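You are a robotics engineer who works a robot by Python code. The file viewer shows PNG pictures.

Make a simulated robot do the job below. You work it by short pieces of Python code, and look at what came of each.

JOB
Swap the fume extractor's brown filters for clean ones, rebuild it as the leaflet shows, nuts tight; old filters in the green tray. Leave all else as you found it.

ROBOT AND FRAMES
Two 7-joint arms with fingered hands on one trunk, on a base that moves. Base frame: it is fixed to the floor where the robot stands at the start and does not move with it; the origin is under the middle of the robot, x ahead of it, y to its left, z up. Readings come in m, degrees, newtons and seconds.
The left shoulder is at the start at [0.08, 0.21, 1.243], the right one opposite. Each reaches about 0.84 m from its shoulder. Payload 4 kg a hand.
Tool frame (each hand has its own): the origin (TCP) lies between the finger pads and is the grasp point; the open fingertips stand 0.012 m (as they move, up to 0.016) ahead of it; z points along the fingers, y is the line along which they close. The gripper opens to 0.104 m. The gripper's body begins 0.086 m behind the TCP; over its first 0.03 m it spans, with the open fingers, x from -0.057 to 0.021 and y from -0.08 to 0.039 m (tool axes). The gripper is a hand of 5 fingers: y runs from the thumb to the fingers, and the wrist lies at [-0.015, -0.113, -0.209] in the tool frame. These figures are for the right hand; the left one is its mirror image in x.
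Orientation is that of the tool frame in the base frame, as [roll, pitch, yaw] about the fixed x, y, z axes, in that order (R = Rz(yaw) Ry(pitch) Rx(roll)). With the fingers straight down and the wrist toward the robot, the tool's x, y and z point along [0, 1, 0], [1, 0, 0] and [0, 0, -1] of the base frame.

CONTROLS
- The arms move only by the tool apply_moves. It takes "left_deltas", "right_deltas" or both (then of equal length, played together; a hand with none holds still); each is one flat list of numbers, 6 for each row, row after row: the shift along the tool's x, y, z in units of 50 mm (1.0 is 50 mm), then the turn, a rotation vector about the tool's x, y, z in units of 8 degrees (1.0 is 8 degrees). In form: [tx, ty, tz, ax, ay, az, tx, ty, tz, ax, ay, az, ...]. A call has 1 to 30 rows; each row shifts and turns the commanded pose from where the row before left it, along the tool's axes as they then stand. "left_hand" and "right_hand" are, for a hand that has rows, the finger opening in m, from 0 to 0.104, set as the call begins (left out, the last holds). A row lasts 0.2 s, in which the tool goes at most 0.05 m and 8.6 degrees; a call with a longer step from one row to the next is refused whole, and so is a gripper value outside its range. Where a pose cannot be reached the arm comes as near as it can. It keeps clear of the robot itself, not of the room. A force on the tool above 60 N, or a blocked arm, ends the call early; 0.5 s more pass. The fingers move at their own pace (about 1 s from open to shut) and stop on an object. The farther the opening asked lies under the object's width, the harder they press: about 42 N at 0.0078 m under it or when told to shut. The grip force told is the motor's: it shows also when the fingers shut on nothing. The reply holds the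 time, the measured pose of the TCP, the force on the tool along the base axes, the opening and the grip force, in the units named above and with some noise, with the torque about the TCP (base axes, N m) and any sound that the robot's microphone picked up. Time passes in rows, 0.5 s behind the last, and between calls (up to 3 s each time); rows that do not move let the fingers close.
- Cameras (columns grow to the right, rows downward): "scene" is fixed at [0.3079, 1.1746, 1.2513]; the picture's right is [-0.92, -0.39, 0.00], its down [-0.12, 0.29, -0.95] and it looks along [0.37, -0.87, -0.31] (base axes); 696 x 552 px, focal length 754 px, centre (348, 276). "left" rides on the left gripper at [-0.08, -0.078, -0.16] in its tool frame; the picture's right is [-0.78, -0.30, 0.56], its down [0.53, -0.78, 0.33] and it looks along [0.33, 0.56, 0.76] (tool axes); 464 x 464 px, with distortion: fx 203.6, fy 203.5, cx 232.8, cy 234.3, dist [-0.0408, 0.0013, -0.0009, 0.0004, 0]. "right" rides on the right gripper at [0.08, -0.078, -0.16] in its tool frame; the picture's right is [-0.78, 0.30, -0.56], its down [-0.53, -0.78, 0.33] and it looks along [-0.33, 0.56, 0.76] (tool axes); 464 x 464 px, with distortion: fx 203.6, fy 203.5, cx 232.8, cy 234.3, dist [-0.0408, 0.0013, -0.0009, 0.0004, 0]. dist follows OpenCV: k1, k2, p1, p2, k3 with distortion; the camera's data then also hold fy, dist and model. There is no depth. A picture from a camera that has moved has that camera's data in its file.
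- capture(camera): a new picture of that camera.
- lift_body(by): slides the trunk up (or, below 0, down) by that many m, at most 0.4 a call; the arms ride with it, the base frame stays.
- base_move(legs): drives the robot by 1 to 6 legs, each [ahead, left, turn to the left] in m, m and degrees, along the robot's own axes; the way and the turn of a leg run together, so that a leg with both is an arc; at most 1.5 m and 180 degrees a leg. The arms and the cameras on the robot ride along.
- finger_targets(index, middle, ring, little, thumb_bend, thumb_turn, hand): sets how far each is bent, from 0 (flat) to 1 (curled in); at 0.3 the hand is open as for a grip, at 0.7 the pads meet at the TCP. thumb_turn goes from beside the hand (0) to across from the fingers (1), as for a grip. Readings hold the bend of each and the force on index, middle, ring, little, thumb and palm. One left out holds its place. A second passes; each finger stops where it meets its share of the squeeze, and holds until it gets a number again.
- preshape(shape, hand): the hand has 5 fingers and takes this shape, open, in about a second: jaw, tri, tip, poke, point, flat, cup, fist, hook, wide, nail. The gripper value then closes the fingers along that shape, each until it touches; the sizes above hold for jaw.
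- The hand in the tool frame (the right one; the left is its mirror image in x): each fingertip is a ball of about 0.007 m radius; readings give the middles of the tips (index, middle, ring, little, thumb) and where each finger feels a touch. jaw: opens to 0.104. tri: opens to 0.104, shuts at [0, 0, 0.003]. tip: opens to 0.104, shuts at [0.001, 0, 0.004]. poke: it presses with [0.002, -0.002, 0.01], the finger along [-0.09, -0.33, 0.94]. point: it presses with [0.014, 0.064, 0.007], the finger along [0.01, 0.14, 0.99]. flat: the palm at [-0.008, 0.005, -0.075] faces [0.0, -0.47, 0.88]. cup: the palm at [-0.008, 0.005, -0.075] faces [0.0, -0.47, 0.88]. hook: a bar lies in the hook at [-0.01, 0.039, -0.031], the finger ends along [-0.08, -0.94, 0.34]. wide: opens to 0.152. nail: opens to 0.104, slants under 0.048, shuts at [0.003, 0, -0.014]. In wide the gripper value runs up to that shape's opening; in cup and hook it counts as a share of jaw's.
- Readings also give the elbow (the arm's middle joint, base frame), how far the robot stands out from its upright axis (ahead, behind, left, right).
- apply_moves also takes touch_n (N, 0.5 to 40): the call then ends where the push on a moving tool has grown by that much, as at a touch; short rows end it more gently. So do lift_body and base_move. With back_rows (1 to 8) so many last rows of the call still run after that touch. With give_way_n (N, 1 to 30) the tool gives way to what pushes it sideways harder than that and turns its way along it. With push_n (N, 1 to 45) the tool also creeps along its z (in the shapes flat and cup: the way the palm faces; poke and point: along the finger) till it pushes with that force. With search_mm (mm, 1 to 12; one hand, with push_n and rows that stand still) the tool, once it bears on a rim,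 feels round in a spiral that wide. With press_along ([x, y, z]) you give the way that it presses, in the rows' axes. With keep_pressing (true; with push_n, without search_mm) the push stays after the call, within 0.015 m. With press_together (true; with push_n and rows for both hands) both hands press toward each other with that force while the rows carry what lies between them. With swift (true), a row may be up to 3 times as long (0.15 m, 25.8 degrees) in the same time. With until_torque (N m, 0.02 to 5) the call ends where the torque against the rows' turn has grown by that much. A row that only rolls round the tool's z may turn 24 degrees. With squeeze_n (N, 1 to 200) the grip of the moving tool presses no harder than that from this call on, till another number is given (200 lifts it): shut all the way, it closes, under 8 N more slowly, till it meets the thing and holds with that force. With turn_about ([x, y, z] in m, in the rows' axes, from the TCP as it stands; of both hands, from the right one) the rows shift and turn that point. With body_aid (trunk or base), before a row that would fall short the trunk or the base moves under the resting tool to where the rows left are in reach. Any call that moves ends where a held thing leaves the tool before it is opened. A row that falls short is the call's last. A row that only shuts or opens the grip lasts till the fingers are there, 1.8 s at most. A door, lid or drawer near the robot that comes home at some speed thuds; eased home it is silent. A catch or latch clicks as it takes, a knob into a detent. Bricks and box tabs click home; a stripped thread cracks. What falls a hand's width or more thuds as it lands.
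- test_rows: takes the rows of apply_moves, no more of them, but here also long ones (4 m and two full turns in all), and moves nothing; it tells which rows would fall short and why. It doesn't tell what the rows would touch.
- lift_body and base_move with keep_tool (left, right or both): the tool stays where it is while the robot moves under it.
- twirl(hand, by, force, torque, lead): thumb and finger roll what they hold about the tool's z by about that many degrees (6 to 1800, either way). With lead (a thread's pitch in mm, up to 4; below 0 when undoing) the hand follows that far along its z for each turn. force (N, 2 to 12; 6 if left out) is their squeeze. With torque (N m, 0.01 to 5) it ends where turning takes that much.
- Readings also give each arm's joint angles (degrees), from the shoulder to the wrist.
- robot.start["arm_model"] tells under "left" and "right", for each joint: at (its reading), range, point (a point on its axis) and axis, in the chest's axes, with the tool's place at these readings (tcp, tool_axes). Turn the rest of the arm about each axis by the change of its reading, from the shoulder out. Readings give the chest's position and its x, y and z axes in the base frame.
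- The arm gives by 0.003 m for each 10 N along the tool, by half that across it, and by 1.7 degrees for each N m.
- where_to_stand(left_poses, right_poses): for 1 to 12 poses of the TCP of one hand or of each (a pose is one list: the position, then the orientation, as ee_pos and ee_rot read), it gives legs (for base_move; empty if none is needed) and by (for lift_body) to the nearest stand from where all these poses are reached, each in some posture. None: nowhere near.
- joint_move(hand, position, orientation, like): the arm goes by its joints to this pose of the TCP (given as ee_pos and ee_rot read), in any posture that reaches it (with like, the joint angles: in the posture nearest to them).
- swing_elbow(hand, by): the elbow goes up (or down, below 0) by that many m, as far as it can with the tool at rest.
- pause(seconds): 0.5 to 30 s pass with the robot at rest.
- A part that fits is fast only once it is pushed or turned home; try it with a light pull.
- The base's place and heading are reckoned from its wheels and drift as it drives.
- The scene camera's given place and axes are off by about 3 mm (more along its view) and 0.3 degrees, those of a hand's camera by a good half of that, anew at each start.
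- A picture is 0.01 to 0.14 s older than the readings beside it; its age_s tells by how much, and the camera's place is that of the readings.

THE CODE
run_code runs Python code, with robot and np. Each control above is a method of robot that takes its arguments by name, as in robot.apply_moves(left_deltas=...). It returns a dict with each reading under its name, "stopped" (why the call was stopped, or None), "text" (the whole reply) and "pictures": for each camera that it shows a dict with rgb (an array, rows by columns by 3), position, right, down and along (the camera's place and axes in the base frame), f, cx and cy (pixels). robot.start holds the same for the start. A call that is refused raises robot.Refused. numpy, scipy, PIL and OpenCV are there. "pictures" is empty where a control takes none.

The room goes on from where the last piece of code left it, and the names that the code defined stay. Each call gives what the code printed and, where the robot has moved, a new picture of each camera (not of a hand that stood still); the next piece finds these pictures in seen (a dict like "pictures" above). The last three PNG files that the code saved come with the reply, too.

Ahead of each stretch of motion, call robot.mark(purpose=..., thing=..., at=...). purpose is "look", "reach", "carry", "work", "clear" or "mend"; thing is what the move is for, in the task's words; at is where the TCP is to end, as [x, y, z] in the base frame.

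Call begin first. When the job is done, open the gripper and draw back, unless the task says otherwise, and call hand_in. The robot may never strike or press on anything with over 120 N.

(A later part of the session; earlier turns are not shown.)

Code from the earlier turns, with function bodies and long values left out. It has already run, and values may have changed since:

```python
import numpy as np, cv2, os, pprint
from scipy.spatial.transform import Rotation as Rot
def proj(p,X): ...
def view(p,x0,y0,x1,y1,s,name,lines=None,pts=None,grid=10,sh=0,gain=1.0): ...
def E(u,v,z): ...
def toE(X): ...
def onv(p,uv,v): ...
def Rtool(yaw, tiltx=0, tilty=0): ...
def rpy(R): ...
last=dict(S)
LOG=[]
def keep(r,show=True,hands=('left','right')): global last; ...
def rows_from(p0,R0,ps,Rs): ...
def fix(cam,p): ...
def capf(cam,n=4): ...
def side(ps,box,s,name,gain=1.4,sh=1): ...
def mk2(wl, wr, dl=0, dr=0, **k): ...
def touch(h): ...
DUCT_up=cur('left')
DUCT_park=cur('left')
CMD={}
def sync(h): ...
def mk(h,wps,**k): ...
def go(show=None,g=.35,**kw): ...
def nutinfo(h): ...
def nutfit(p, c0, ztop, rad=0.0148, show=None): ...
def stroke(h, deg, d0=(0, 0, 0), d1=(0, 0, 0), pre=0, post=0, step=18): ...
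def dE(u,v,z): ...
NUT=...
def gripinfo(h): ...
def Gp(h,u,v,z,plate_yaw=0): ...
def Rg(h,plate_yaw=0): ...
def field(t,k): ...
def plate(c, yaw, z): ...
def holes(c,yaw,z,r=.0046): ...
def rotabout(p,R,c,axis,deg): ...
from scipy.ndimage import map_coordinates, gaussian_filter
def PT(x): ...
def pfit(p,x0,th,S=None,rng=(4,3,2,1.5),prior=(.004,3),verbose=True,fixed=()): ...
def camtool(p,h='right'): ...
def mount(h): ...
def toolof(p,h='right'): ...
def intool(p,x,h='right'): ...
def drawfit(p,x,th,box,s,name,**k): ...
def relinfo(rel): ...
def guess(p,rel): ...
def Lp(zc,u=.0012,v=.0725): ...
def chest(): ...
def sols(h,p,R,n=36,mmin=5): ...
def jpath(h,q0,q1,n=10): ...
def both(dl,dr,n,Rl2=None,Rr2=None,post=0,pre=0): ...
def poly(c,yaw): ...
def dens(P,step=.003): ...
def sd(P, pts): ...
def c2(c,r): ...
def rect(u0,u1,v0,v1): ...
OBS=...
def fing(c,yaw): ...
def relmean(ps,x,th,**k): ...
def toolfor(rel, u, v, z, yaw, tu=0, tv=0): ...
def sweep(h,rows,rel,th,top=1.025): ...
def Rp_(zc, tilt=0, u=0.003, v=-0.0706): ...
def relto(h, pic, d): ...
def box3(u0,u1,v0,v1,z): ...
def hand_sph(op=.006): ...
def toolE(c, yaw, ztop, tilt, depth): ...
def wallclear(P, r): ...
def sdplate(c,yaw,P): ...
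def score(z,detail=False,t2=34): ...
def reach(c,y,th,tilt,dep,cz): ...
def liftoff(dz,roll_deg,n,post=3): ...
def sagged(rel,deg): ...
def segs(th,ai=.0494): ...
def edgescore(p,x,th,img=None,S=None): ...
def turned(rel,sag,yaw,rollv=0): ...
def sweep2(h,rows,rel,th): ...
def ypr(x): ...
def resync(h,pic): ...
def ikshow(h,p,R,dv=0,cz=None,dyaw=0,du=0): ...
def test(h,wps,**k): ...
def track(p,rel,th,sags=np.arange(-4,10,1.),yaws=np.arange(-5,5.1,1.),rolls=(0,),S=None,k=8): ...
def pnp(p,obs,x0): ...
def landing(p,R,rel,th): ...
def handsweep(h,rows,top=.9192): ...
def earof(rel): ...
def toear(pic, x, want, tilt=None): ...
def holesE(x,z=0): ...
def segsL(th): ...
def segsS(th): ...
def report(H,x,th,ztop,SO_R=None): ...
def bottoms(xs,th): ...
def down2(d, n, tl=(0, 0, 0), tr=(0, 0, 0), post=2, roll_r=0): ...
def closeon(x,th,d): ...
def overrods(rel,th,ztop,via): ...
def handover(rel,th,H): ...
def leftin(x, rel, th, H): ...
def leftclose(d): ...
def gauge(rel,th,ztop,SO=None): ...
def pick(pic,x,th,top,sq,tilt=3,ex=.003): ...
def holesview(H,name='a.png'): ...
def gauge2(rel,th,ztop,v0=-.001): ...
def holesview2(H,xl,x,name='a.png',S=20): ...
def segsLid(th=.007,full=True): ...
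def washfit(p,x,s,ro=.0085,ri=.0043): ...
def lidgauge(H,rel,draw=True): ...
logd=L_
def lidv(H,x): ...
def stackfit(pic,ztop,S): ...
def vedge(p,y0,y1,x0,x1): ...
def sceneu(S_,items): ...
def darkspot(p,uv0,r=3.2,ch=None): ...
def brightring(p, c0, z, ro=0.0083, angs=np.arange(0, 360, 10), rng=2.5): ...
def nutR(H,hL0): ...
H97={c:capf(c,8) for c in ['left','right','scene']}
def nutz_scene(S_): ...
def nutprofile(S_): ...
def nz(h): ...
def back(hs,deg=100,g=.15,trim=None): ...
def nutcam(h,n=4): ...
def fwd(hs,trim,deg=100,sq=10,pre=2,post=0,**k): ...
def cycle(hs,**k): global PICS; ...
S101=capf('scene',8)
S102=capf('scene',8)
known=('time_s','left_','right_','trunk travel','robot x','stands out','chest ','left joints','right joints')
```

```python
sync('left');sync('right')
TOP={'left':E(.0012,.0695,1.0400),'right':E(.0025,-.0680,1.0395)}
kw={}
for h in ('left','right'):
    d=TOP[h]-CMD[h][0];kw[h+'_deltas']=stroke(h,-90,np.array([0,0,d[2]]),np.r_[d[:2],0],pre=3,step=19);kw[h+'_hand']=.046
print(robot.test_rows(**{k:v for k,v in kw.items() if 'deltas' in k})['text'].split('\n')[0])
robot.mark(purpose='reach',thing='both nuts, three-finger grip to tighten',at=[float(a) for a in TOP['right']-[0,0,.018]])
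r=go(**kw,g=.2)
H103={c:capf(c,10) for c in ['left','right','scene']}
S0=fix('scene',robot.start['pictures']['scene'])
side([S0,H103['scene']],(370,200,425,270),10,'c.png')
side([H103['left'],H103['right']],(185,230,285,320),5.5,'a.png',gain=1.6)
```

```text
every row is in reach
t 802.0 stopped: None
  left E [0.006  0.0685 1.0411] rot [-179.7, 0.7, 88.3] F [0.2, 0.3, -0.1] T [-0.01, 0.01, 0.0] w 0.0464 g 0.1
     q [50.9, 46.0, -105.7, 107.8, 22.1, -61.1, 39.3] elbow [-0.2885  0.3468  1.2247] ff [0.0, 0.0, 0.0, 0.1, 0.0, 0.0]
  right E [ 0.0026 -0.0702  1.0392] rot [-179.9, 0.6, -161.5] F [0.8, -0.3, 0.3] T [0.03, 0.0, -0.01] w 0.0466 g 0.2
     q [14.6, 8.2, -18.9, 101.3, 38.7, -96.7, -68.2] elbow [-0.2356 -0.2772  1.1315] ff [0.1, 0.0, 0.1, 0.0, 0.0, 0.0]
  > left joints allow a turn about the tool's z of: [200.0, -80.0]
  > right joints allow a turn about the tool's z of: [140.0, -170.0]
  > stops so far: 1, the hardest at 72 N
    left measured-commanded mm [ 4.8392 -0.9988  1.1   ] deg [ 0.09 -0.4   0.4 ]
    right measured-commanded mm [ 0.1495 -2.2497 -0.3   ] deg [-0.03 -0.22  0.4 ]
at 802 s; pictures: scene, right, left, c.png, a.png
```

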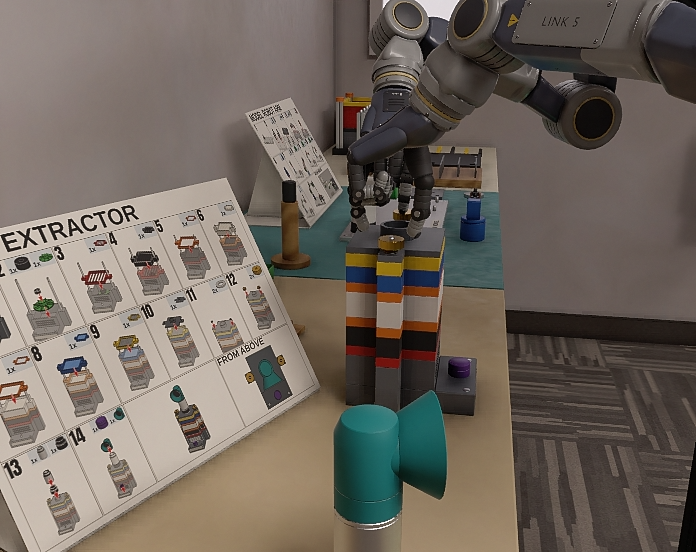

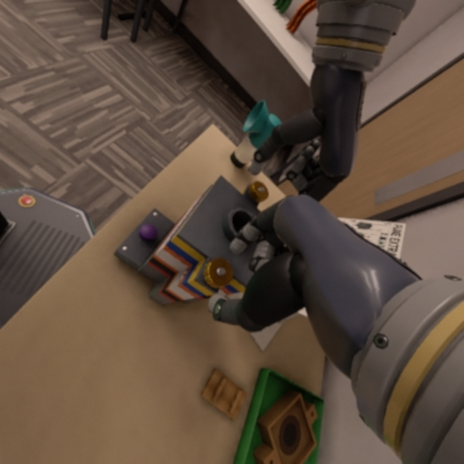

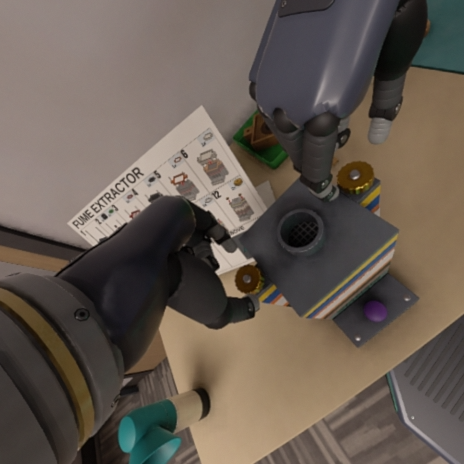

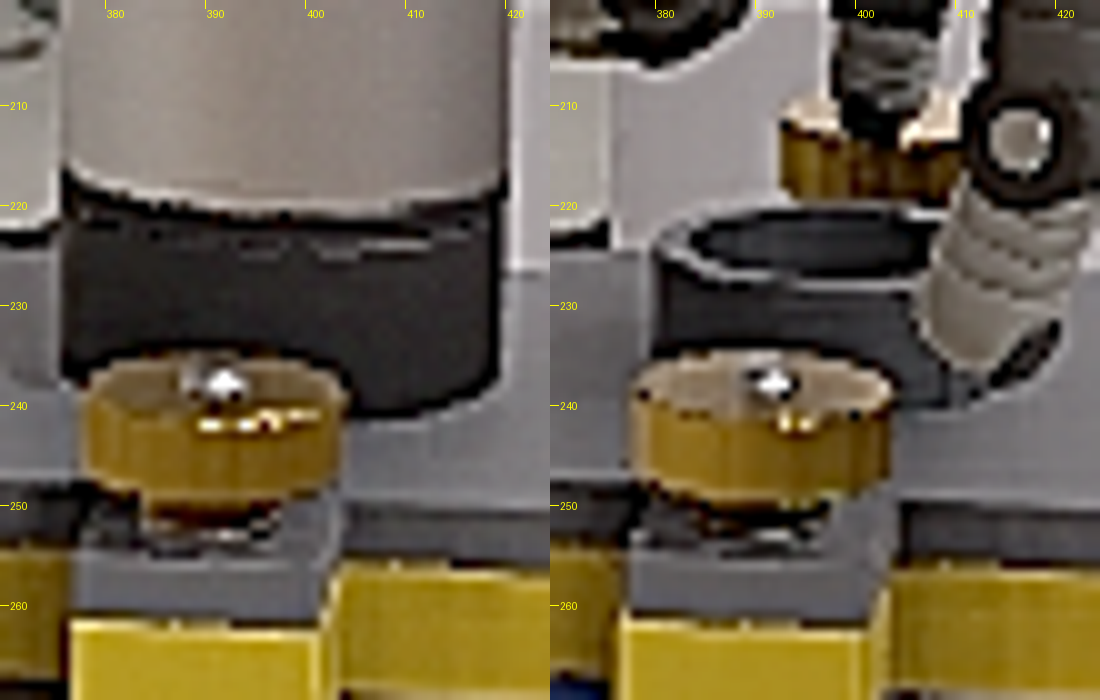

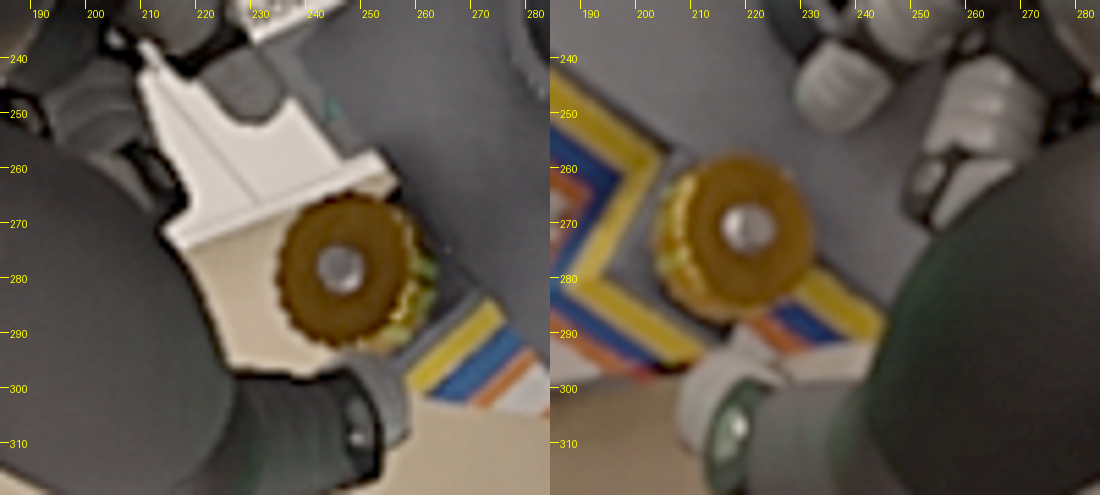

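```python
keep(robot.preshape(shape='tri',hand='left'),show=False);keep(robot.preshape(shape='tri',hand='right'),show=False)
kw={}
for h in ('left','right'):
    p=H103[h];resync(h,p);P_,R_=toolof(p,h);c,k,e=nutfit(p,E(*NUT[h]['c'],1.022),1.022,rad=.0141);t=R_.T@(c-P_);print(h,(t*1e3).round(1),toE(c),k,e)
    q,R=CMD[h];Rn=Rtool(-15 if h=='left' else 95);cn_=q+R@t;G=cn_-Rn@np.array([0,-.002,-.0008])
    kw[h+'_deltas']=[0.]*6+mk(h,[(np.r_[G[:2],q[2]-.004],Rn),(G,Rn)],n=4,blend=.003)+[0.]*6;kw[h+'_hand']=.048
r=go(**kw,g=.1)
I=[]
for h in ('left','right'):
    p=capf(h,6);P_,R_=toolof(p,h);c,k,e=nutfit(p,E(*NUT[h]['c'],1.022),1.022,rad=.0141);NUT[h]['t']=R_.T@(c-P_);print(h,(NUT[h]['t']*1e3).round(1),k,e);I.append(p)
side(I,(185,230,285,320),5.5,'a.png',gain=1.6)
```

```text
left [-1.3 -5.8 16.7] [-0.0001  0.0692  1.022 ] 23 0.00028680079043547183
right [-0.   0.9 16.5] [ 0.0018 -0.0681  1.022 ] 22 0.00033721552619260867
t 806.4 stopped: None
  left E [0.0013 0.068  1.0229] rot [179.9, -0.3, 87.6] F [-0.7, -1.2, 0.0] T [0.04, 0.01, 0.01] w 0.0481 g 0.0
     q [52.2, 44.4, -108.9, 106.4, 18.5, -59.0, 39.6] elbow [-0.2949  0.3443  1.2213] ff [0.1, 0.0, 0.1, 0.0, 0.1, 0.0]
  right E [ 0.003  -0.0656  1.0232] rot [180.0, 0.2, -162.1] F [1.0, -0.5, 2.9] T [0.19, 0.06, -0.05] w 0.0481 g 0.1
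     q [14.3, 7.3, -19.0, 98.9, 38.2, -94.0, -69.1] elbow [-0.2403 -0.2751  1.1293] ff [0.1, 0.0, 0.1, 0.1, 0.1, 0.0]
  > left joints allow a turn about the tool's z of: [200.0, -80.0]
  > right joints allow a turn about the tool's z of: [140.0, -160.0]
  > stops so far: 1, the hardest at 72 N
    left measured-commanded mm [-0.6035 -0.3543  0.845 ] deg [ 0.3  -0.11 -0.31]
    right measured-commanded mm [0.9388 0.9447 1.8438] deg [ 0.06 -0.19 -0.01]
left [ 0.5 -2.2 -0.2] 23 0.0003174389738210709
right [-0.5 -0.4  1. ] 21 0.0005269551487029322
at 806 s; pictures: scene, right, left, a.png
```

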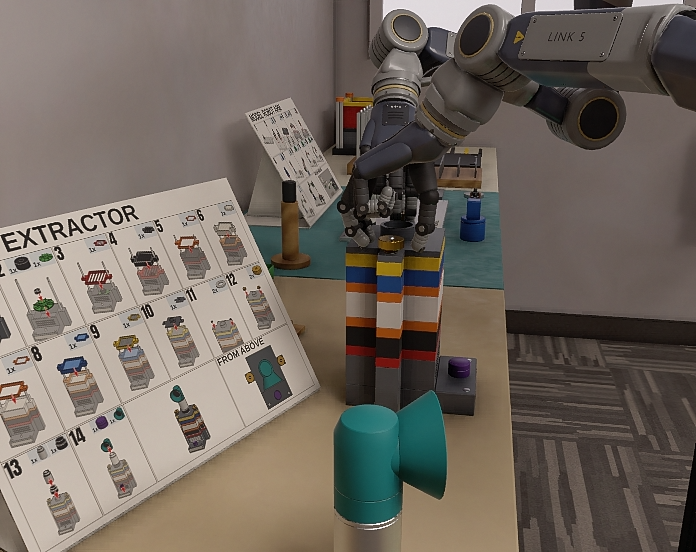

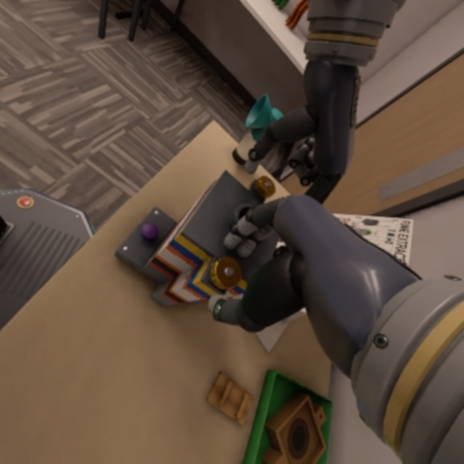

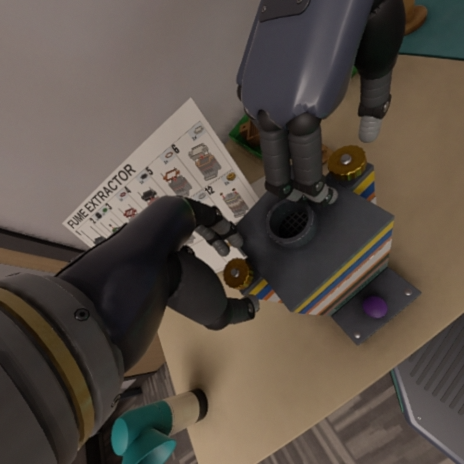

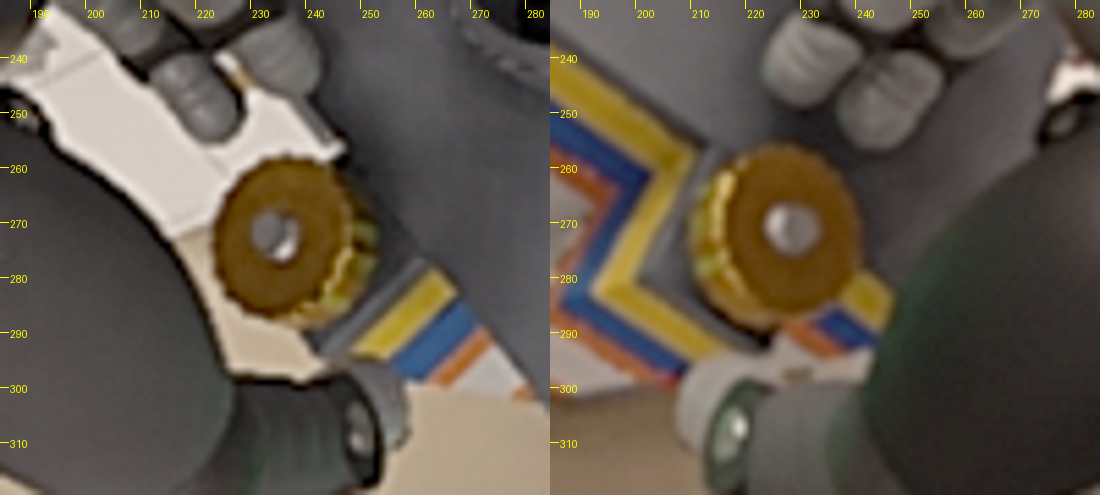

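```python
robot.mark(purpose='work',thing='both nuts, tighten',at=[float(a) for a in CMD['right'][0]])
r=go(left_deltas=[0,0,.0005/.05,0,0,0]+[0.]*30,right_deltas=[0.]*36,left_hand=0.,right_hand=0.,squeeze_n=20,g=.1)
for h in ('left','right'): nutinfo(h);print('   ',last[h+'_ft_torque'],last[h+'_finger forces'])
```

```text
t 809.4 stopped: None
  left E [0.0012 0.0681 1.0231] rot [180.0, -0.3, 87.6] F [-1.8, -1.8, -0.2] T [-0.02, -0.01, -0.05] w 0.0207 g 20.0
     q [52.5, 44.3, -109.2, 106.6, 18.4, -59.0, 39.6] elbow [-0.2962  0.3432  1.2221] ff [7.3, 10.0, 0.1, 0.0, 18.8, 0.1]
  right E [ 0.0042 -0.0651  1.0223] rot [-179.9, 0.2, -162.2] F [2.0, 0.9, 0.2] T [0.02, 0.0, -0.02] w 0.0196 g 20.5
     q [14.2, 7.3, -19.1, 98.9, 38.0, -93.8, -69.0] elbow [-0.2403 -0.2751  1.1293] ff [11.0, 7.9, 0.1, 0.0, 18.6, 0.0]
  > left joints allow a turn about the tool's z of: [40.0, -80.0]
  > right joints allow a turn about the tool's z of: [140.0, -160.0]
  > stops so far: 1, the hardest at 72 N
    left measured-commanded mm [-0.6408 -0.2968  1.4605] deg [ 0.27 -0.   -0.28]
    right measured-commanded mm [2.0959 1.3842 0.7594] deg [-0.04 -0.2  -0.11]
left left_touch: [[-0.0059, 0.0115, 0.0024], [0.009, 0.0138, 0.0038], -, -, [0.0011, -0.0145, 0.0032]] 
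   mid [-0.0044 -0.0021  0.0025] ->E [-0.0019  0.0643  1.0206] Fmean E [-1.65 -1.3  -0.04]
    [-0.02, -0.01, -0.05] [7.3, 10.0, 0.1, 0.0, 18.8, 0.1]
right right_touch: [[0.0092, 0.0117, 0.003], [-0.0069, 0.0112, 0.003], -, -, [0.0011, -0.0161, 0.0034]] 
   mid [ 0.005  -0.0027  0.0039] ->E [-0.0005 -0.0682  1.0184] Fmean E [1.83 1.14 0.37]
    [0.02, 0.0, -0.02] [11.0, 7.9, 0.1, 0.0, 18.6, 0.0]
at 809 s; pictures: scene, right, left
```

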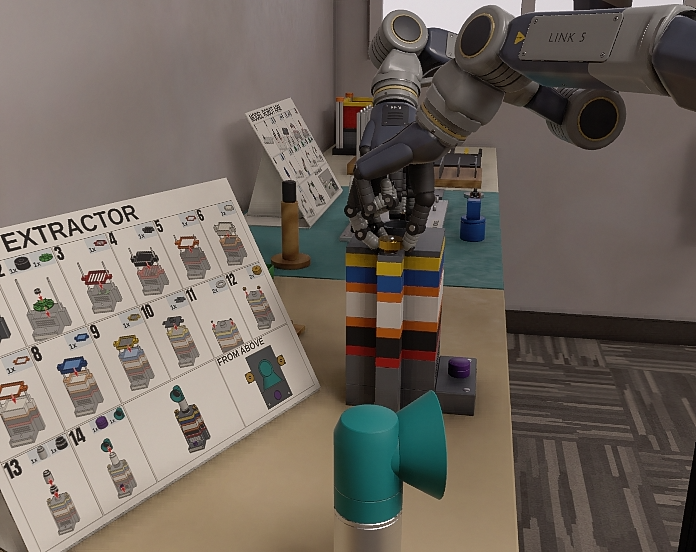

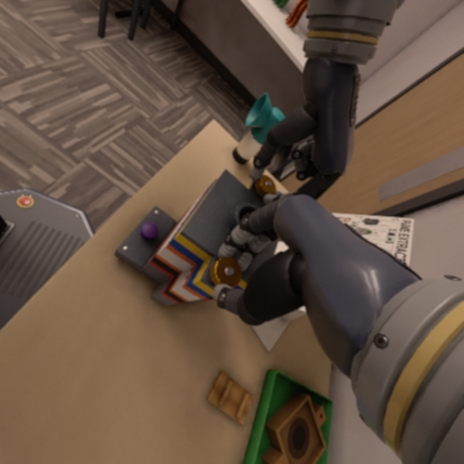

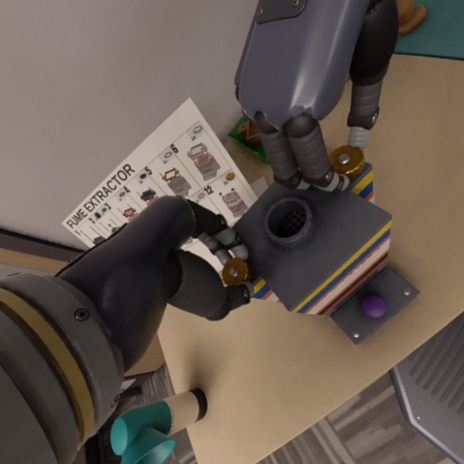

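```python
OFF={'left':np.array([.0012,-.001,0]),'right':np.array([.001,-.002,0])}
def turnrows(h,deg,step=3):
    p,R=CMD[h];c=p+R@OFF[h];n=int(round(deg/step));Rs=[R@Rot.from_euler('z',step*(k+1),degrees=True).as_matrix() for k in range(n)]
    return rows_from(p,R,[c-Q@OFF[h] for Q in Rs],Rs)
HA={c:capf(c,8) for c in ['left','right','scene']};yaw0={h:last[h+'_ee_rot'][2] for h in ('left','right')}
r=go(left_deltas=turnrows('left',36),right_deltas=turnrows('right',36),until_torque=.28,g=.1)
keep(robot.pause(seconds=.5),show=False)
for h in ('left','right'): nutinfo(h);print('   ',last[h+'_ft_torque'],last[h+'_finger forces'],'turned',(yaw0[h]-last[h+'_ee_rot'][2]+180)%360-180)
HB={c:capf(c,8) for c in ['left','right','scene']}
side([HA['left'],HB['left']],(205,235,275,315),7.5,'a.png',gain=1.6)
side([HA['right'],HB['right']],(195,235,265,315),7.5,'d.png',gain=1.6)
```

```text
t 812.9 stopped: None
  left E [-0.0002  0.0688  1.0217] rot [-180.0, 0.1, 52.1] F [-3.6, 0.0, 1.7] T [0.02, 0.02, 0.11] w 0.0197 g 20.3
     q [45.1, 67.6, -115.7, 98.0, 64.7, -33.0, -3.5] elbow [-0.2388  0.3916  1.3267] ff [6.9, 11.6, 0.0, 0.1, 20.4, 0.0]
  right E [ 0.0039 -0.0655  1.0221] rot [179.9, -0.4, 162.3] F [-2.4, -0.9, 0.5] T [0.0, 0.0, 0.19] w 0.0189 g 20.0
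     q [12.4, -5.5, -19.9, 109.9, 21.1, -75.4, -38.1] elbow [-0.3065 -0.2777  1.134 ] ff [12.7, 8.3, 0.0, 0.0, 17.7, 0.0]
  > left joints allow a turn about the tool's z of: [170.0, -120.0]
  > right joints allow a turn about the tool's z of: [100.0, -200.0]
  > stops so far: 1, the hardest at 72 N
    left measured-commanded mm [-0.9907  0.5714 -0.085 ] deg [-0.14  0.07  0.25]
    right measured-commanded mm [0.5145 1.6836 0.4827] deg [0.22 0.39 0.4 ]
left left_touch: [[-0.0048, 0.0106, 0.0027], [0.0069, 0.0137, 0.0035], -, -, [0.0009, -0.014, 0.0028]] 
   mid [-0.0044 -0.0031  0.0029] ->E [-0.0055  0.0685  1.0188] Fmean E [-3.48 -0.57  1.38]
    [-0.01, -0.05, 0.13] [7.4, 11.8, 0.1, 0.0, 20.1, 0.1] turned 35.5
right right_touch: [[0.0082, 0.0121, 0.0031], [-0.0067, 0.0116, 0.0028], -, -, [0.0008, -0.0165, 0.0033]] 
   mid [ 0.0053 -0.0026  0.0036] ->E [-0.0032 -0.0666  1.0184] Fmean E [-2.62  1.    0.33]
    [0.05, -0.03, 0.18] [13.2, 8.4, 0.0, 0.1, 17.5, 0.0] turned 35.700000000000045
at 813 s; pictures: scene, right, left, a.png, d.png
```

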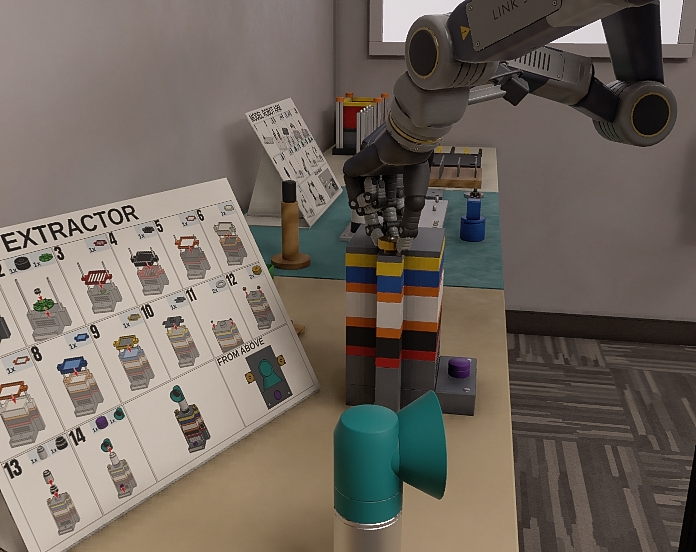

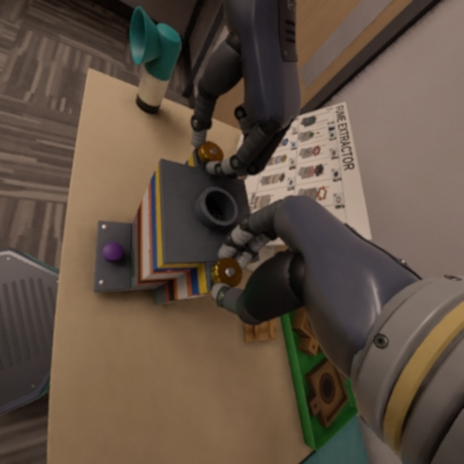

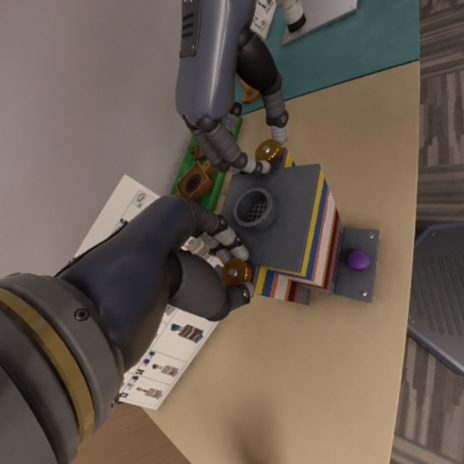

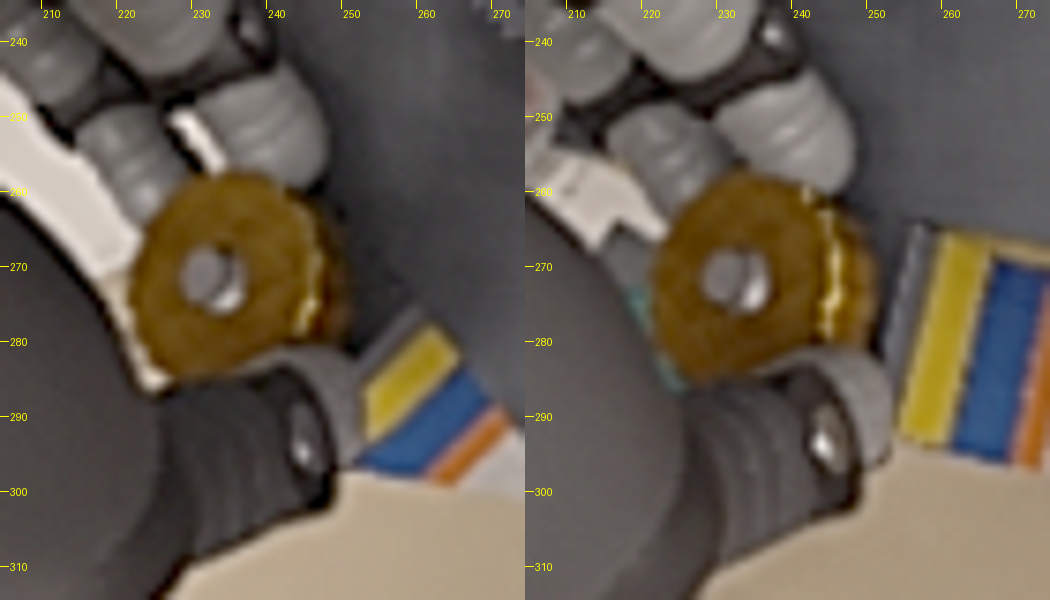

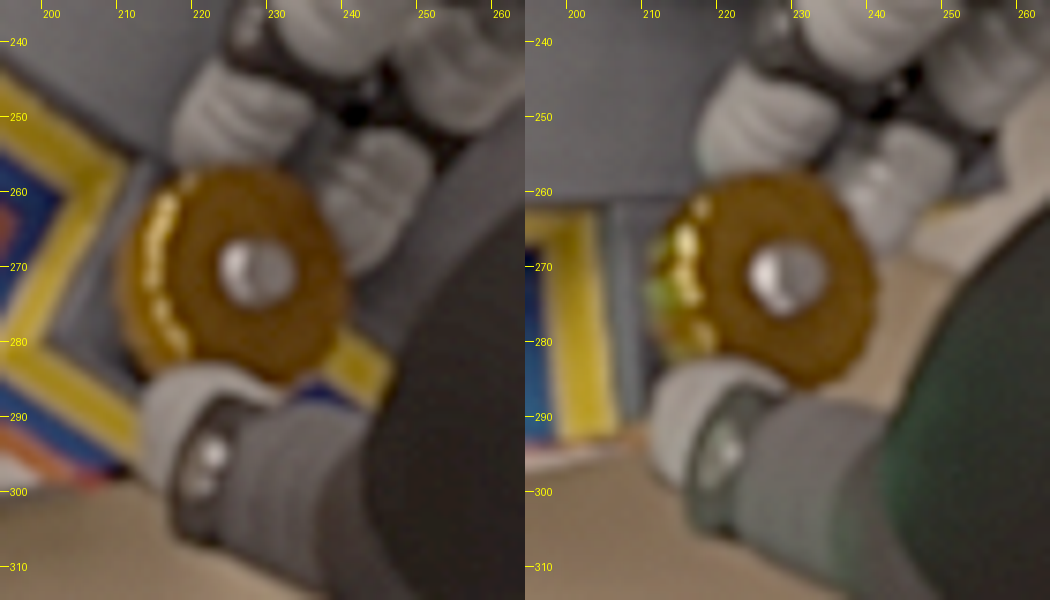

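```python
yaw0={h:last[h+'_ee_rot'][2] for h in ('left','right')}
def turnrows(h,deg,n,d):
    p,R=CMD[h];c=p+R@OFF[h];Rs=[R@Rot.from_euler('z',deg*(k+1)/n,degrees=True).as_matrix() for k in range(n)]
    return rows_from(p,R,[c-Q@OFF[h]+np.array(d)*(k+1)/n for k,Q in enumerate(Rs)],Rs)
kw=dict(left_deltas=turnrows('left',60,12,dE(-.0018,.0010,-.0001)),right_deltas=turnrows('right',30,12,dE(-.0007,-.0002,0)))
print(robot.test_rows(**kw)['text'].split('\n')[0])
r=go(**kw,until_torque=.15,g=.1)
T={h:[last[h+'_ft_torque'][2]] for h in ('left','right')}
for i in range(2):
    keep(robot.pause(seconds=.5),show=False)
    for h in T: T[h].append(last[h+'_ft_torque'][2])
for h in ('left','right'): nutinfo(h);print('   ',T[h],last[h+'_finger forces'],'turned',(yaw0[h]-last[h+'_ee_rot'][2]+180)%360-180)
```

```text
every row is in reach
t 816.3 stopped: None
  left E [-0.0029  0.0726  1.0226] rot [-180.0, 0.1, -8.1] F [-1.3, 3.4, 0.6] T [-0.01, 0.01, 0.17] w 0.0189 g 20.2
     q [29.8, 67.6, -103.2, 72.7, 110.7, -67.5, -90.9] elbow [-0.175   0.3467  1.3203] ff [5.9, 12.0, 0.0, 0.1, 20.1, 0.0]
  right E [ 0.0024 -0.0673  1.0223] rot [-179.8, -0.2, 132.1] F [-0.9, 1.3, 0.0] T [0.01, -0.04, 0.25] w 0.0188 g 19.9
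     q [9.9, -11.6, -28.3, 114.2, -6.5, -67.0, 1.8] elbow [-0.3359 -0.2842  1.1408] ff [13.5, 9.1, 0.0, 0.1, 17.8, 0.1]
  > left joints allow a turn about the tool's z of: [110.0, -50.0]
  > right joints allow a turn about the tool's z of: [70.0, -230.0]
  > stops so far: 1, the hardest at 72 N
    left measured-commanded mm [-0.6356  2.2884  0.923 ] deg [-0.03  0.1   0.02]
    right measured-commanded mm [-0.7258  1.0183  0.6348] deg [-0.01  0.28  0.16]
left left_touch: [[-0.0047, 0.0102, 0.003], [0.0079, 0.0144, 0.0039], -, -, [0.0018, -0.0138, 0.0026]] 
   mid [-0.004  -0.0033  0.0028] ->E [-0.0055  0.0773  1.0197] Fmean E [-0.64  3.47 -0.15]
    [0.17, 0.16, 0.14] [5.1, 11.5, 0.0, 0.0, 20.1, 0.1] turned 60.19999999999999
right right_touch: [[0.0068, 0.012, 0.0045], [-0.0081, 0.0101, 0.0044], -, -, [0.0008, -0.0162, 0.0035]] 
   mid [ 0.0047 -0.0025  0.0036] ->E [-0.002  -0.0645  1.0186] Fmean E [-0.88  2.05 -0.57]
    [0.25, 0.23, 0.2] [13.5, 8.9, 0.0, 0.0, 18.1, 0.0] turned 29.799999999999983
at 817 s; pictures: scene, right, left
```

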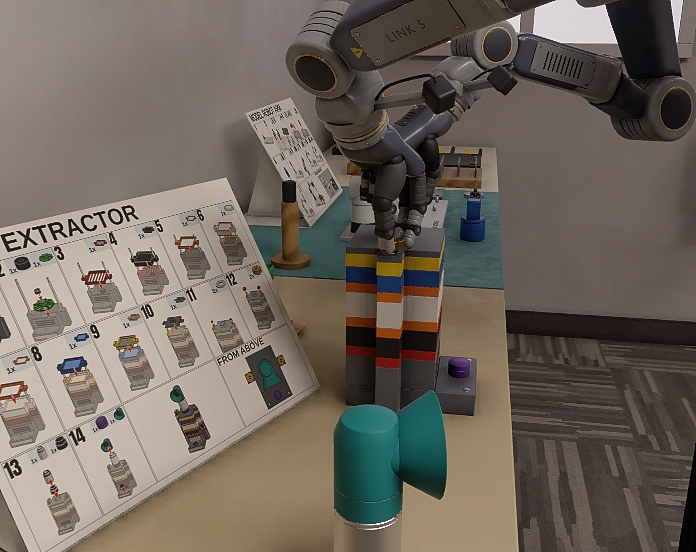

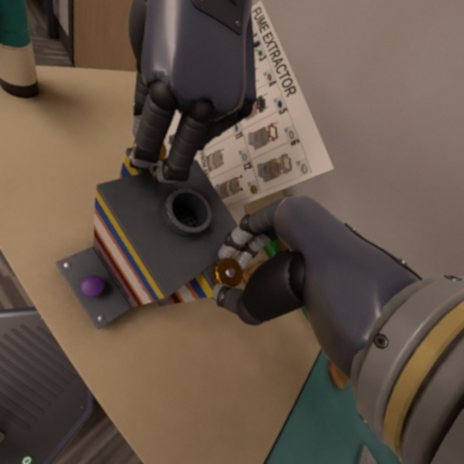

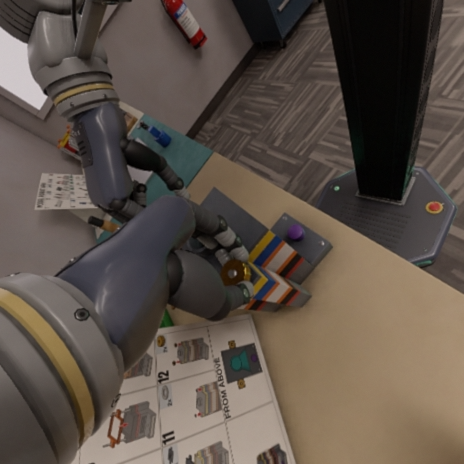

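```python
HC={c:capf(c,24) for c in ['left','right','scene']}
def knurl(p,h,a0,a1):
    P_,R_=toolof(p,h);c,k,e=nutfit(p,P_,1.022,rad=.0141)
    img=p['rgb'].astype(np.float32);br=(img[...,0]-img[...,2])/(img.sum(2)+25)
    A=np.radians(np.arange(a0,a1,1.5));rs=np.arange(.0115,.0175,.0001);out=[]
    for a in A:
        n=R_@np.array([np.cos(a),np.sin(a),0]);uv=proj(p,c+np.outer(rs,n));v=map_coordinates(br,uv[:,::-1].T,order=3)
        hi,lo=v[:10].mean(),v[-10:].mean();out.append(rs[0]+.0001*np.sum(np.clip((v-lo)/(hi-lo+1e-6),0,1)))
    out=np.array(out);out-=np.polyval(np.polyfit(A,out,3),A);return np.degrees(A),out*1e3
import matplotlib
matplotlib.use('Agg')
```

```text
Traceback (most recent call last):
  File "code232", line 11, in <module>
    import matplotlib
ModuleNotFoundError: No module named 'matplotlib'
at 817 s; pictures: none, as the robot has not moved
```

```python
side([HA['left'],HB['left'],HC['left']],(216,252,256,292),10,'a.png',gain=1.9,sh=1.5)
side([HA['right'],HB['right'],HC['right']],(206,251,246,291),10,'d.png',gain=1.9,sh=1.5)
for h,(a0,a1) in (('left',(-40,50)),('right',(150,225))):
    for H in (HA,HB,HC):
        A,o=knurl(H[h],h,a0,a1);best=max((abs(np.mean(o*np.exp(1j*N*np.radians(A)))),N) for N in range(12,31))
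        print(h,'best N',best[1],'amp %.2f'%(2*best[0]),[(N,round(2*abs(z),2),round(np.degrees(np.angle(z))/N,1)) for N in (16,18,20,24) for z in [np.mean(o*np.exp(1j*N*np.radians(A)))]])
```

```text
left best N 20 amp 0.19 [(16, np.float64(0.1), np.float64(-1.2)), (18, np.float64(0.16), np.float64(-2.4)), (20, np.float64(0.19), np.float64(-2.9)), (24, np.float64(0.02), np.float64(6.1))]
left best N 17 amp 0.09 [(16, np.float64(0.09), np.float64(-7.6)), (18, np.float64(0.09), np.float64(-6.5)), (20, np.float64(0.07), np.float64(-5.9)), (24, np.float64(0.03), np.float64(-4.0))]
left best N 15 amp 0.11 [(16, np.float64(0.11), np.float64(-2.1)), (18, np.float64(0.04), np.float64(-4.7)), (20, np.float64(0.06), np.float64(7.3)), (24, np.float64(0.02), np.float64(-1.6))]
right best N 12 amp 0.23 [(16, np.float64(0.1), np.float64(7.6)), (18, np.float64(0.07), np.float64(-8.1)), (20, np.float64(0.17), np.float64(-4.8)), (24, np.float64(0.09), np.float64(-5.5))]
right best N 19 amp 0.12 [(16, np.float64(0.06), np.float64(-10.3)), (18, np.float64(0.11), np.float64(-8.2)), (20, np.float64(0.11), np.float64(-6.9)), (24, np.float64(0.02), np.float64(7.4))]
right best N 19 amp 0.21 [(16, np.float64(0.15), np.float64(10.4)), (18, np.float64(0.21), np.float64(9.0)), (20, np.float64(0.2), np.float64(8.6)), (24, np.float64(0.06), np.float64(6.8))]
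at 817 s; pictures: a.png, d.png
```

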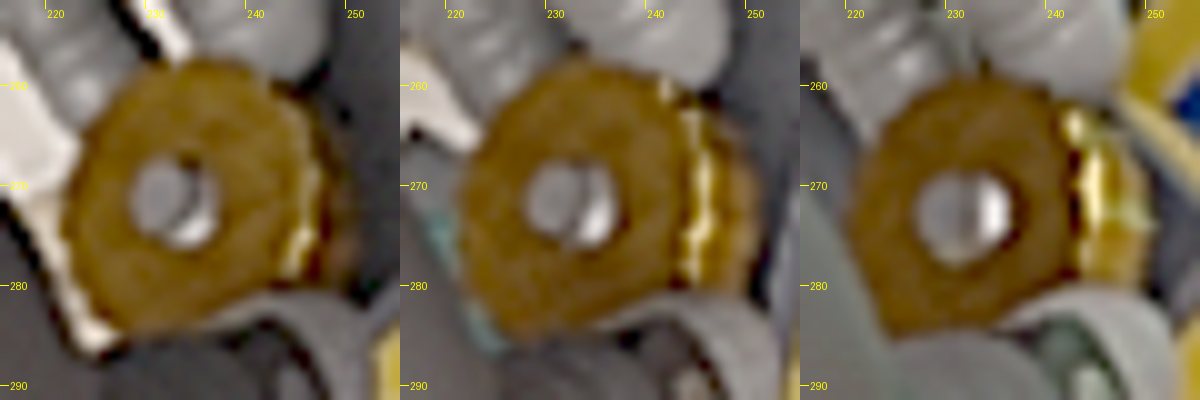

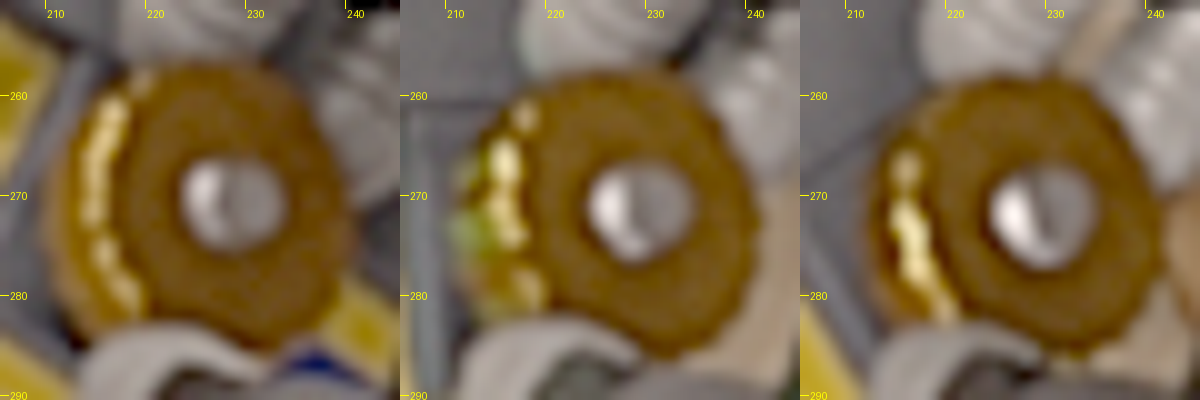

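```python
resync('left',HC['left']);resync('right',HC['right'])
rows=turnrows('left',50,10,dE(-.0005,.0012,-.0001))
print(robot.test_rows(left_deltas=rows)['text'])
print(OBS.keys() if isinstance(OBS,dict) else OBS)
```

```text
every row is in reach
left fingertips at the last pose, as now bent (base frame): [[0.561, 0.39, 1.02], [0.566, 0.372, 1.019], [0.593, 0.37, 1.088], [0.601, 0.361, 1.094], [0.592, 0.4, 1.02]]
dict_keys(['lid', 'nut', 'stack', 'panel', 'blue', 'edge'])
at 817 s; pictures: scene
```

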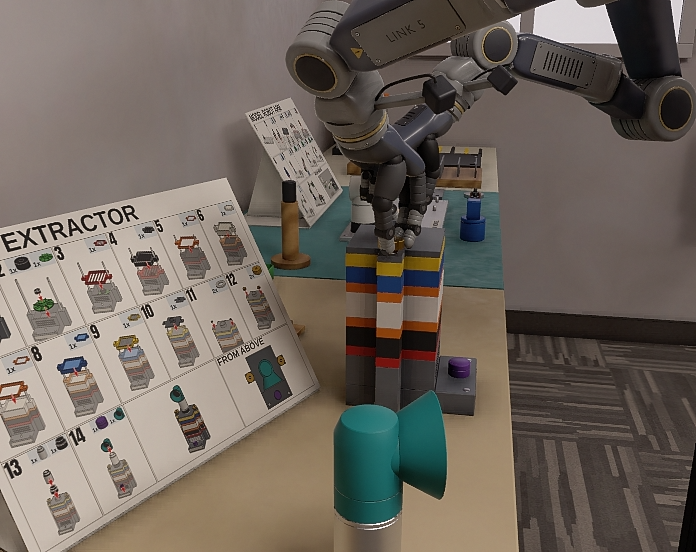

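```python
robot.mark(purpose='work',thing='left nut, tighten',at=[float(a) for a in CMD['left'][0]])
yaw0={h:last[h+'_ee_rot'][2] for h in ('left','right')}
r=go(left_deltas=rows,until_torque=.13,squeeze_n=24,g=.1)
T={h:[last[h+'_ft_torque'][2]] for h in ('left','right')}
for i in range(2):
    keep(robot.pause(seconds=.5),show=False)
    for h in T: T[h].append(last[h+'_ft_torque'][2])
for h in ('left','right'): nutinfo(h);print('   ',T[h],last[h+'_finger forces'],'turned',(yaw0[h]-last[h+'_ee_rot'][2]+180)%360-180)
HD={c:capf(c,24) for c in ['left','scene']}
A,o=knurl(HD['left'],'left',-40,50);z=np.mean(o*np.exp(1j*20*np.radians(A)));print(2*abs(z),np.degrees(np.angle(z))/20)
side([HC['left'],HD['left']],(216,252,256,292),12,'a.png',gain=1.9,sh=1.5)
```

```text
t 820.7 stopped: None
  left E [-0.0018  0.079   1.0225] rot [180.0, 0.6, -57.9] F [2.2, 9.8, -0.1] T [-0.01, 0.04, 0.15] w 0.0184 g 24.4
     q [9.8, 71.5, -103.9, 55.2, 110.8, -92.1, -130.7] elbow [-0.1091  0.2728  1.3416] ff [3.0, 11.2, 0.1, 0.1, 23.5, 0.0]
  > left joints allow a turn about the tool's z of: [60.0, -100.0]
  > stops so far: 1, the hardest at 72 N
    left measured-commanded mm [2.0866 4.5107 0.3786] deg [0.43 0.16 0.24]
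left left_touch: [[-0.0038, 0.0068, 0.002], [0.0085, 0.0129, 0.0025], -, -, [0.0021, -0.0149, 0.0029]] 
   mid [-0.004  -0.0034  0.002 ] ->E [0.     0.084  1.0205] Fmean E [4.78 9.75 0.15]
    [0.15, 0.15, 0.15] [3.1, 11.7, 0.0, 0.0, 23.9, 0.1] turned 49.80000000000001
right right_touch: [[0.0075, 0.0123, 0.004], [-0.0055, 0.0123, 0.004], -, -, [0.0016, -0.0158, 0.0035]] 
   mid [ 0.0054 -0.0029  0.0034] ->E [-0.0023 -0.0643  1.0188] Fmean E [-1.76 -0.43 -0.22]
    [0.17, 0.14, 0.19] [13.6, 10.6, 0.0, 0.0, 19.7, 0.0] turned 0.20000000000001705
0.02826779949420795 -7.154051159986636
at 822 s; pictures: scene, left, a.png
```

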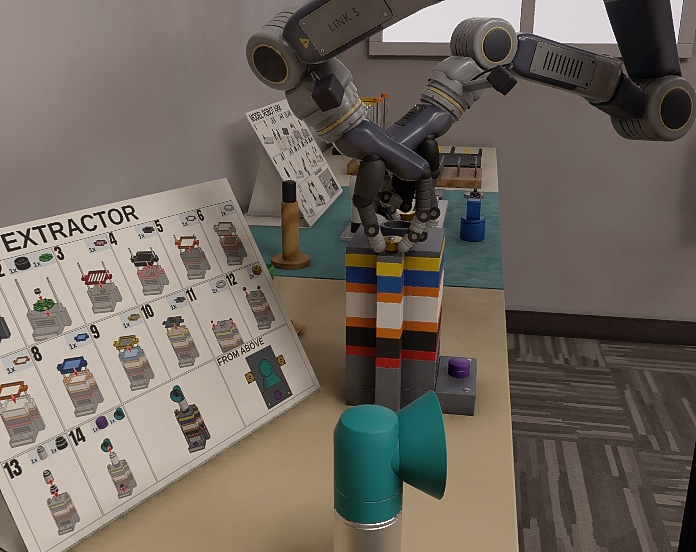

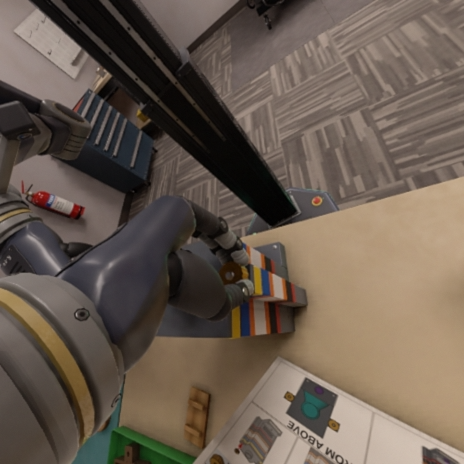

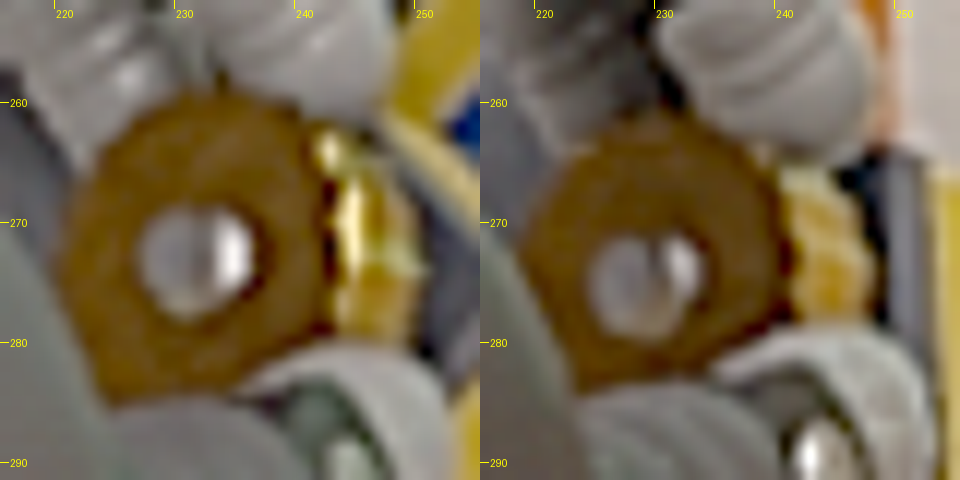

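```python
side([S0,H103['scene'],HD['scene']],(374,228,408,264),11,'c.png',gain=1.3,sh=.5)
def hedge(p,x0,x1,y0,y1,f=lambda g:g.sum(-1)):
    g=f(p['rgb'][:,x0:x1+1].astype(float).mean(1));s=np.arange(y0,y1,.02);g=gaussian_filter(g,.6)
    G=np.abs(map_coordinates(g,[s+.5],order=3)-map_coordinates(g,[s-.5],order=3));return round(s[G.argmax()],2)
brs=lambda g:g[...,0]-g[...,2]
for nm,p in (('start',S0),('1300deg',S102),('seated',H103['scene']),('now',HD['scene'])):
    print(nm,'head bottom',hedge(p,386,395,247,252),hedge(p,386,395,247,252,brs),'top front',hedge(p,385,388,239,244,brs),'lid/yellow',hedge(p,382,397,259,264))
    print('   ',p['rgb'][232:256,386:396].astype(float).mean(1).sum(1).round().astype(int).tolist())
```

```text
start head bottom 249.74 250.14 top front 241.2 lid/yellow 262.26
    [43, 41, 28, 97, 176, 254, 368, 190, 137, 149, 316, 141, 153, 154, 154, 153, 154, 176, 86, 39, 66, 143, 118, 129]
1300deg head bottom 251.34 249.3 top front 241.18 lid/yellow 261.54
    [42, 31, 68, 181, 173, 213, 340, 146, 143, 280, 147, 155, 156, 158, 156, 159, 177, 112, 42, 40, 210, 67, 130, 148]
seated head bottom 249.9 250.14 top front 241.34 lid/yellow 262.26
    [56, 52, 30, 261, 293, 255, 354, 215, 204, 211, 215, 144, 150, 152, 152, 151, 154, 180, 92, 19, 42, 114, 115, 104]
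now head bottom 250.46 250.36 top front 242.62 lid/yellow 262.42
    [50, 51, 33, 104, 332, 209, 294, 214, 248, 239, 190, 99, 108, 110, 113, 112, 113, 126, 116, 21, 26, 54, 67, 101]
at 822 s; pictures: c.png
```

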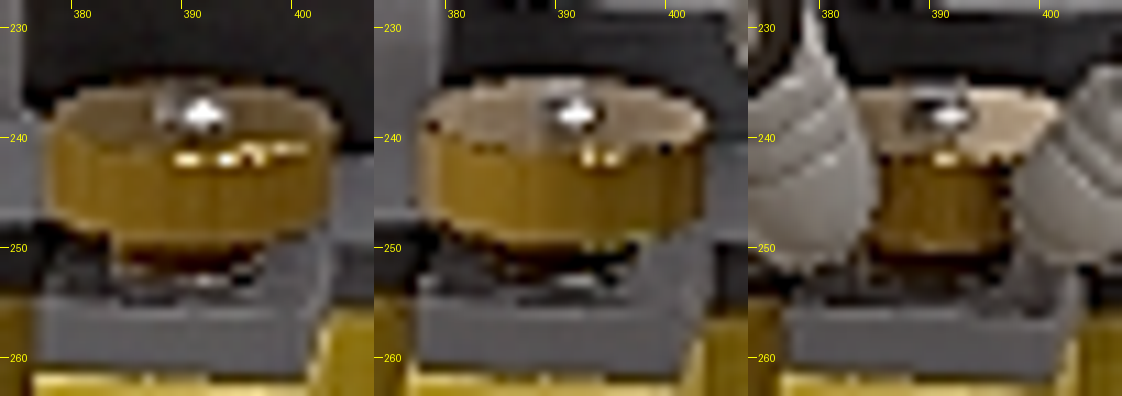

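```python
S_=HD['scene']
view(S_,320,380,460,552,6,'c.png',gain=1.2)
print('hood top',onv(S_,(368,407),.3797),'hood L/R',onv(S_,(335,470),.3797),onv(S_,(403,490),.3797),'cone rim',onv(S_,(437,392),.37),onv(S_,(443,498),.37))
print(toE(DUCT_park[0]),rpy(DUCT_park[1]),toE(DUCT_up[0]))
view(S0,350,60,470,250,5,'d.png',gain=1.2)
for i in (14,15,16,17,18,19): 
    d=logd(i);print(i,toE(d['left_ee_pos']),d['left_ee_rot'],d['left_gripper_width'],d['left_grasp_force'],d['left_contact_force'],d['left_joint angles'],[l for l in LOG[i].split('\n') if l.startswith('left_touch')],d['chest position'][2])
resync('left',HD['left'])
p,R=CMD['left'];DH=(DUCT_park[0]+[0,0,.05],DUCT_park[1])
wl=[(p+[0,0,.028],R),(E(-.01,.2,1.06),Rtool(-115)),(DH[0]+dE(0,-.02,.02),Rtool(-78)),DH]
rl=test('left',wl,vmax=.04,amax=7.5,blend=.025)
p,R=CMD['right'];RV=(E(-.03,-.18,1.06),Rtool(29))
wr=[(p+[0,0,.028],R),RV];rr=test('right',wr,vmax=.035,blend=.02)
kw=mk2(wl,wr,dl=3,dr=3,vmax=.04,amax=7.5,blend=.02);print(len(kw['left_deltas'])//6,robot.test_rows(**kw)['text'].split('\n')[0])
```

```text
hood top [-0.0213  0.3797  0.9744] hood L/R [0.0045 0.3797 0.9162] [-0.0498  0.3797  0.9043] cone rim [-0.0726  0.37    0.9869] [-0.0809  0.37    0.8942]
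[-0.0184  0.3797  0.9443] [179.9  -0.1  31.1] [0.0006 0.0011 1.1853]
14 [0.0018 0.0007 1.1536] [179.7, 0.0, 14.9] 0.0801 0.1 [-0.2, 0.6, -0.3] [26.8, 56.4, -71.4, 93.6, 82.2, -80.9, -44.5] [] 1.433
15 [0.0019 0.0004 1.1538] [179.7, 0.0, 14.9] 0.0496 10.3 [-0.3, -0.5, -0.1] [26.7, 56.4, -71.4, 93.6, 82.2, -80.9, -44.5] ['left_touch: [[-0.0085, 0.0222, 0.0049], -, -, -, [0.0005, -0.0312, 0.0028]]'] 1.433
16 [0.0006 0.0011 1.1853] [179.8, 0.0, 14.9] 0.0453 13.9 [-0.6, 0.8, -1.9] [25.6, 59.7, -68.0, 95.1, 84.7, -83.8, -41.2] ['left_touch: [[-0.0079, 0.0236, 0.0036], [0.0083, 0.0233, 0.0042], -, -, [0.001, -0.0299, 0.0031]]'] 1.433
17 [-0.0186  0.3792  0.956 ] [180.0, 0.3, 30.6] 0.0452 13.9 [-0.3, 0.4, -1.0] [55.3, 50.9, -67.9, 41.8, 84.6, -84.3, -108.9] ['left_touch: [[-0.0076, 0.022, 0.0039], [0.0072, 0.023, 0.0044], -, -, [0.0008, -0.0304, 0.0026]]'] 1.4315
18 [-0.0184  0.3797  0.9443] [179.9, -0.1, 31.1] 0.0451 13.8 [0.0, -0.7, 0.0] [54.8, 50.1, -67.3, 39.8, 84.4, -83.0, -110.6] ['left_touch: [[-0.0085, 0.0224, 0.0042], [0.0079, 0.0223, 0.0032], -, -, [0.0015, -0.0297, 0.003]]'] 1.4315
19 [0.0008 0.0813 1.0681] [179.9, 0.1, 88.1] 0.0843 0.0 [-0.5, -0.6, 0.1] [58.0, 15.8, -85.6, 112.9, 13.9, -76.1, 5.0] [] 1.4328
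15 every row is in reach
6 every row is in reach
18 every row is in reach
at 822 s; pictures: scene, c.png, d.png
```

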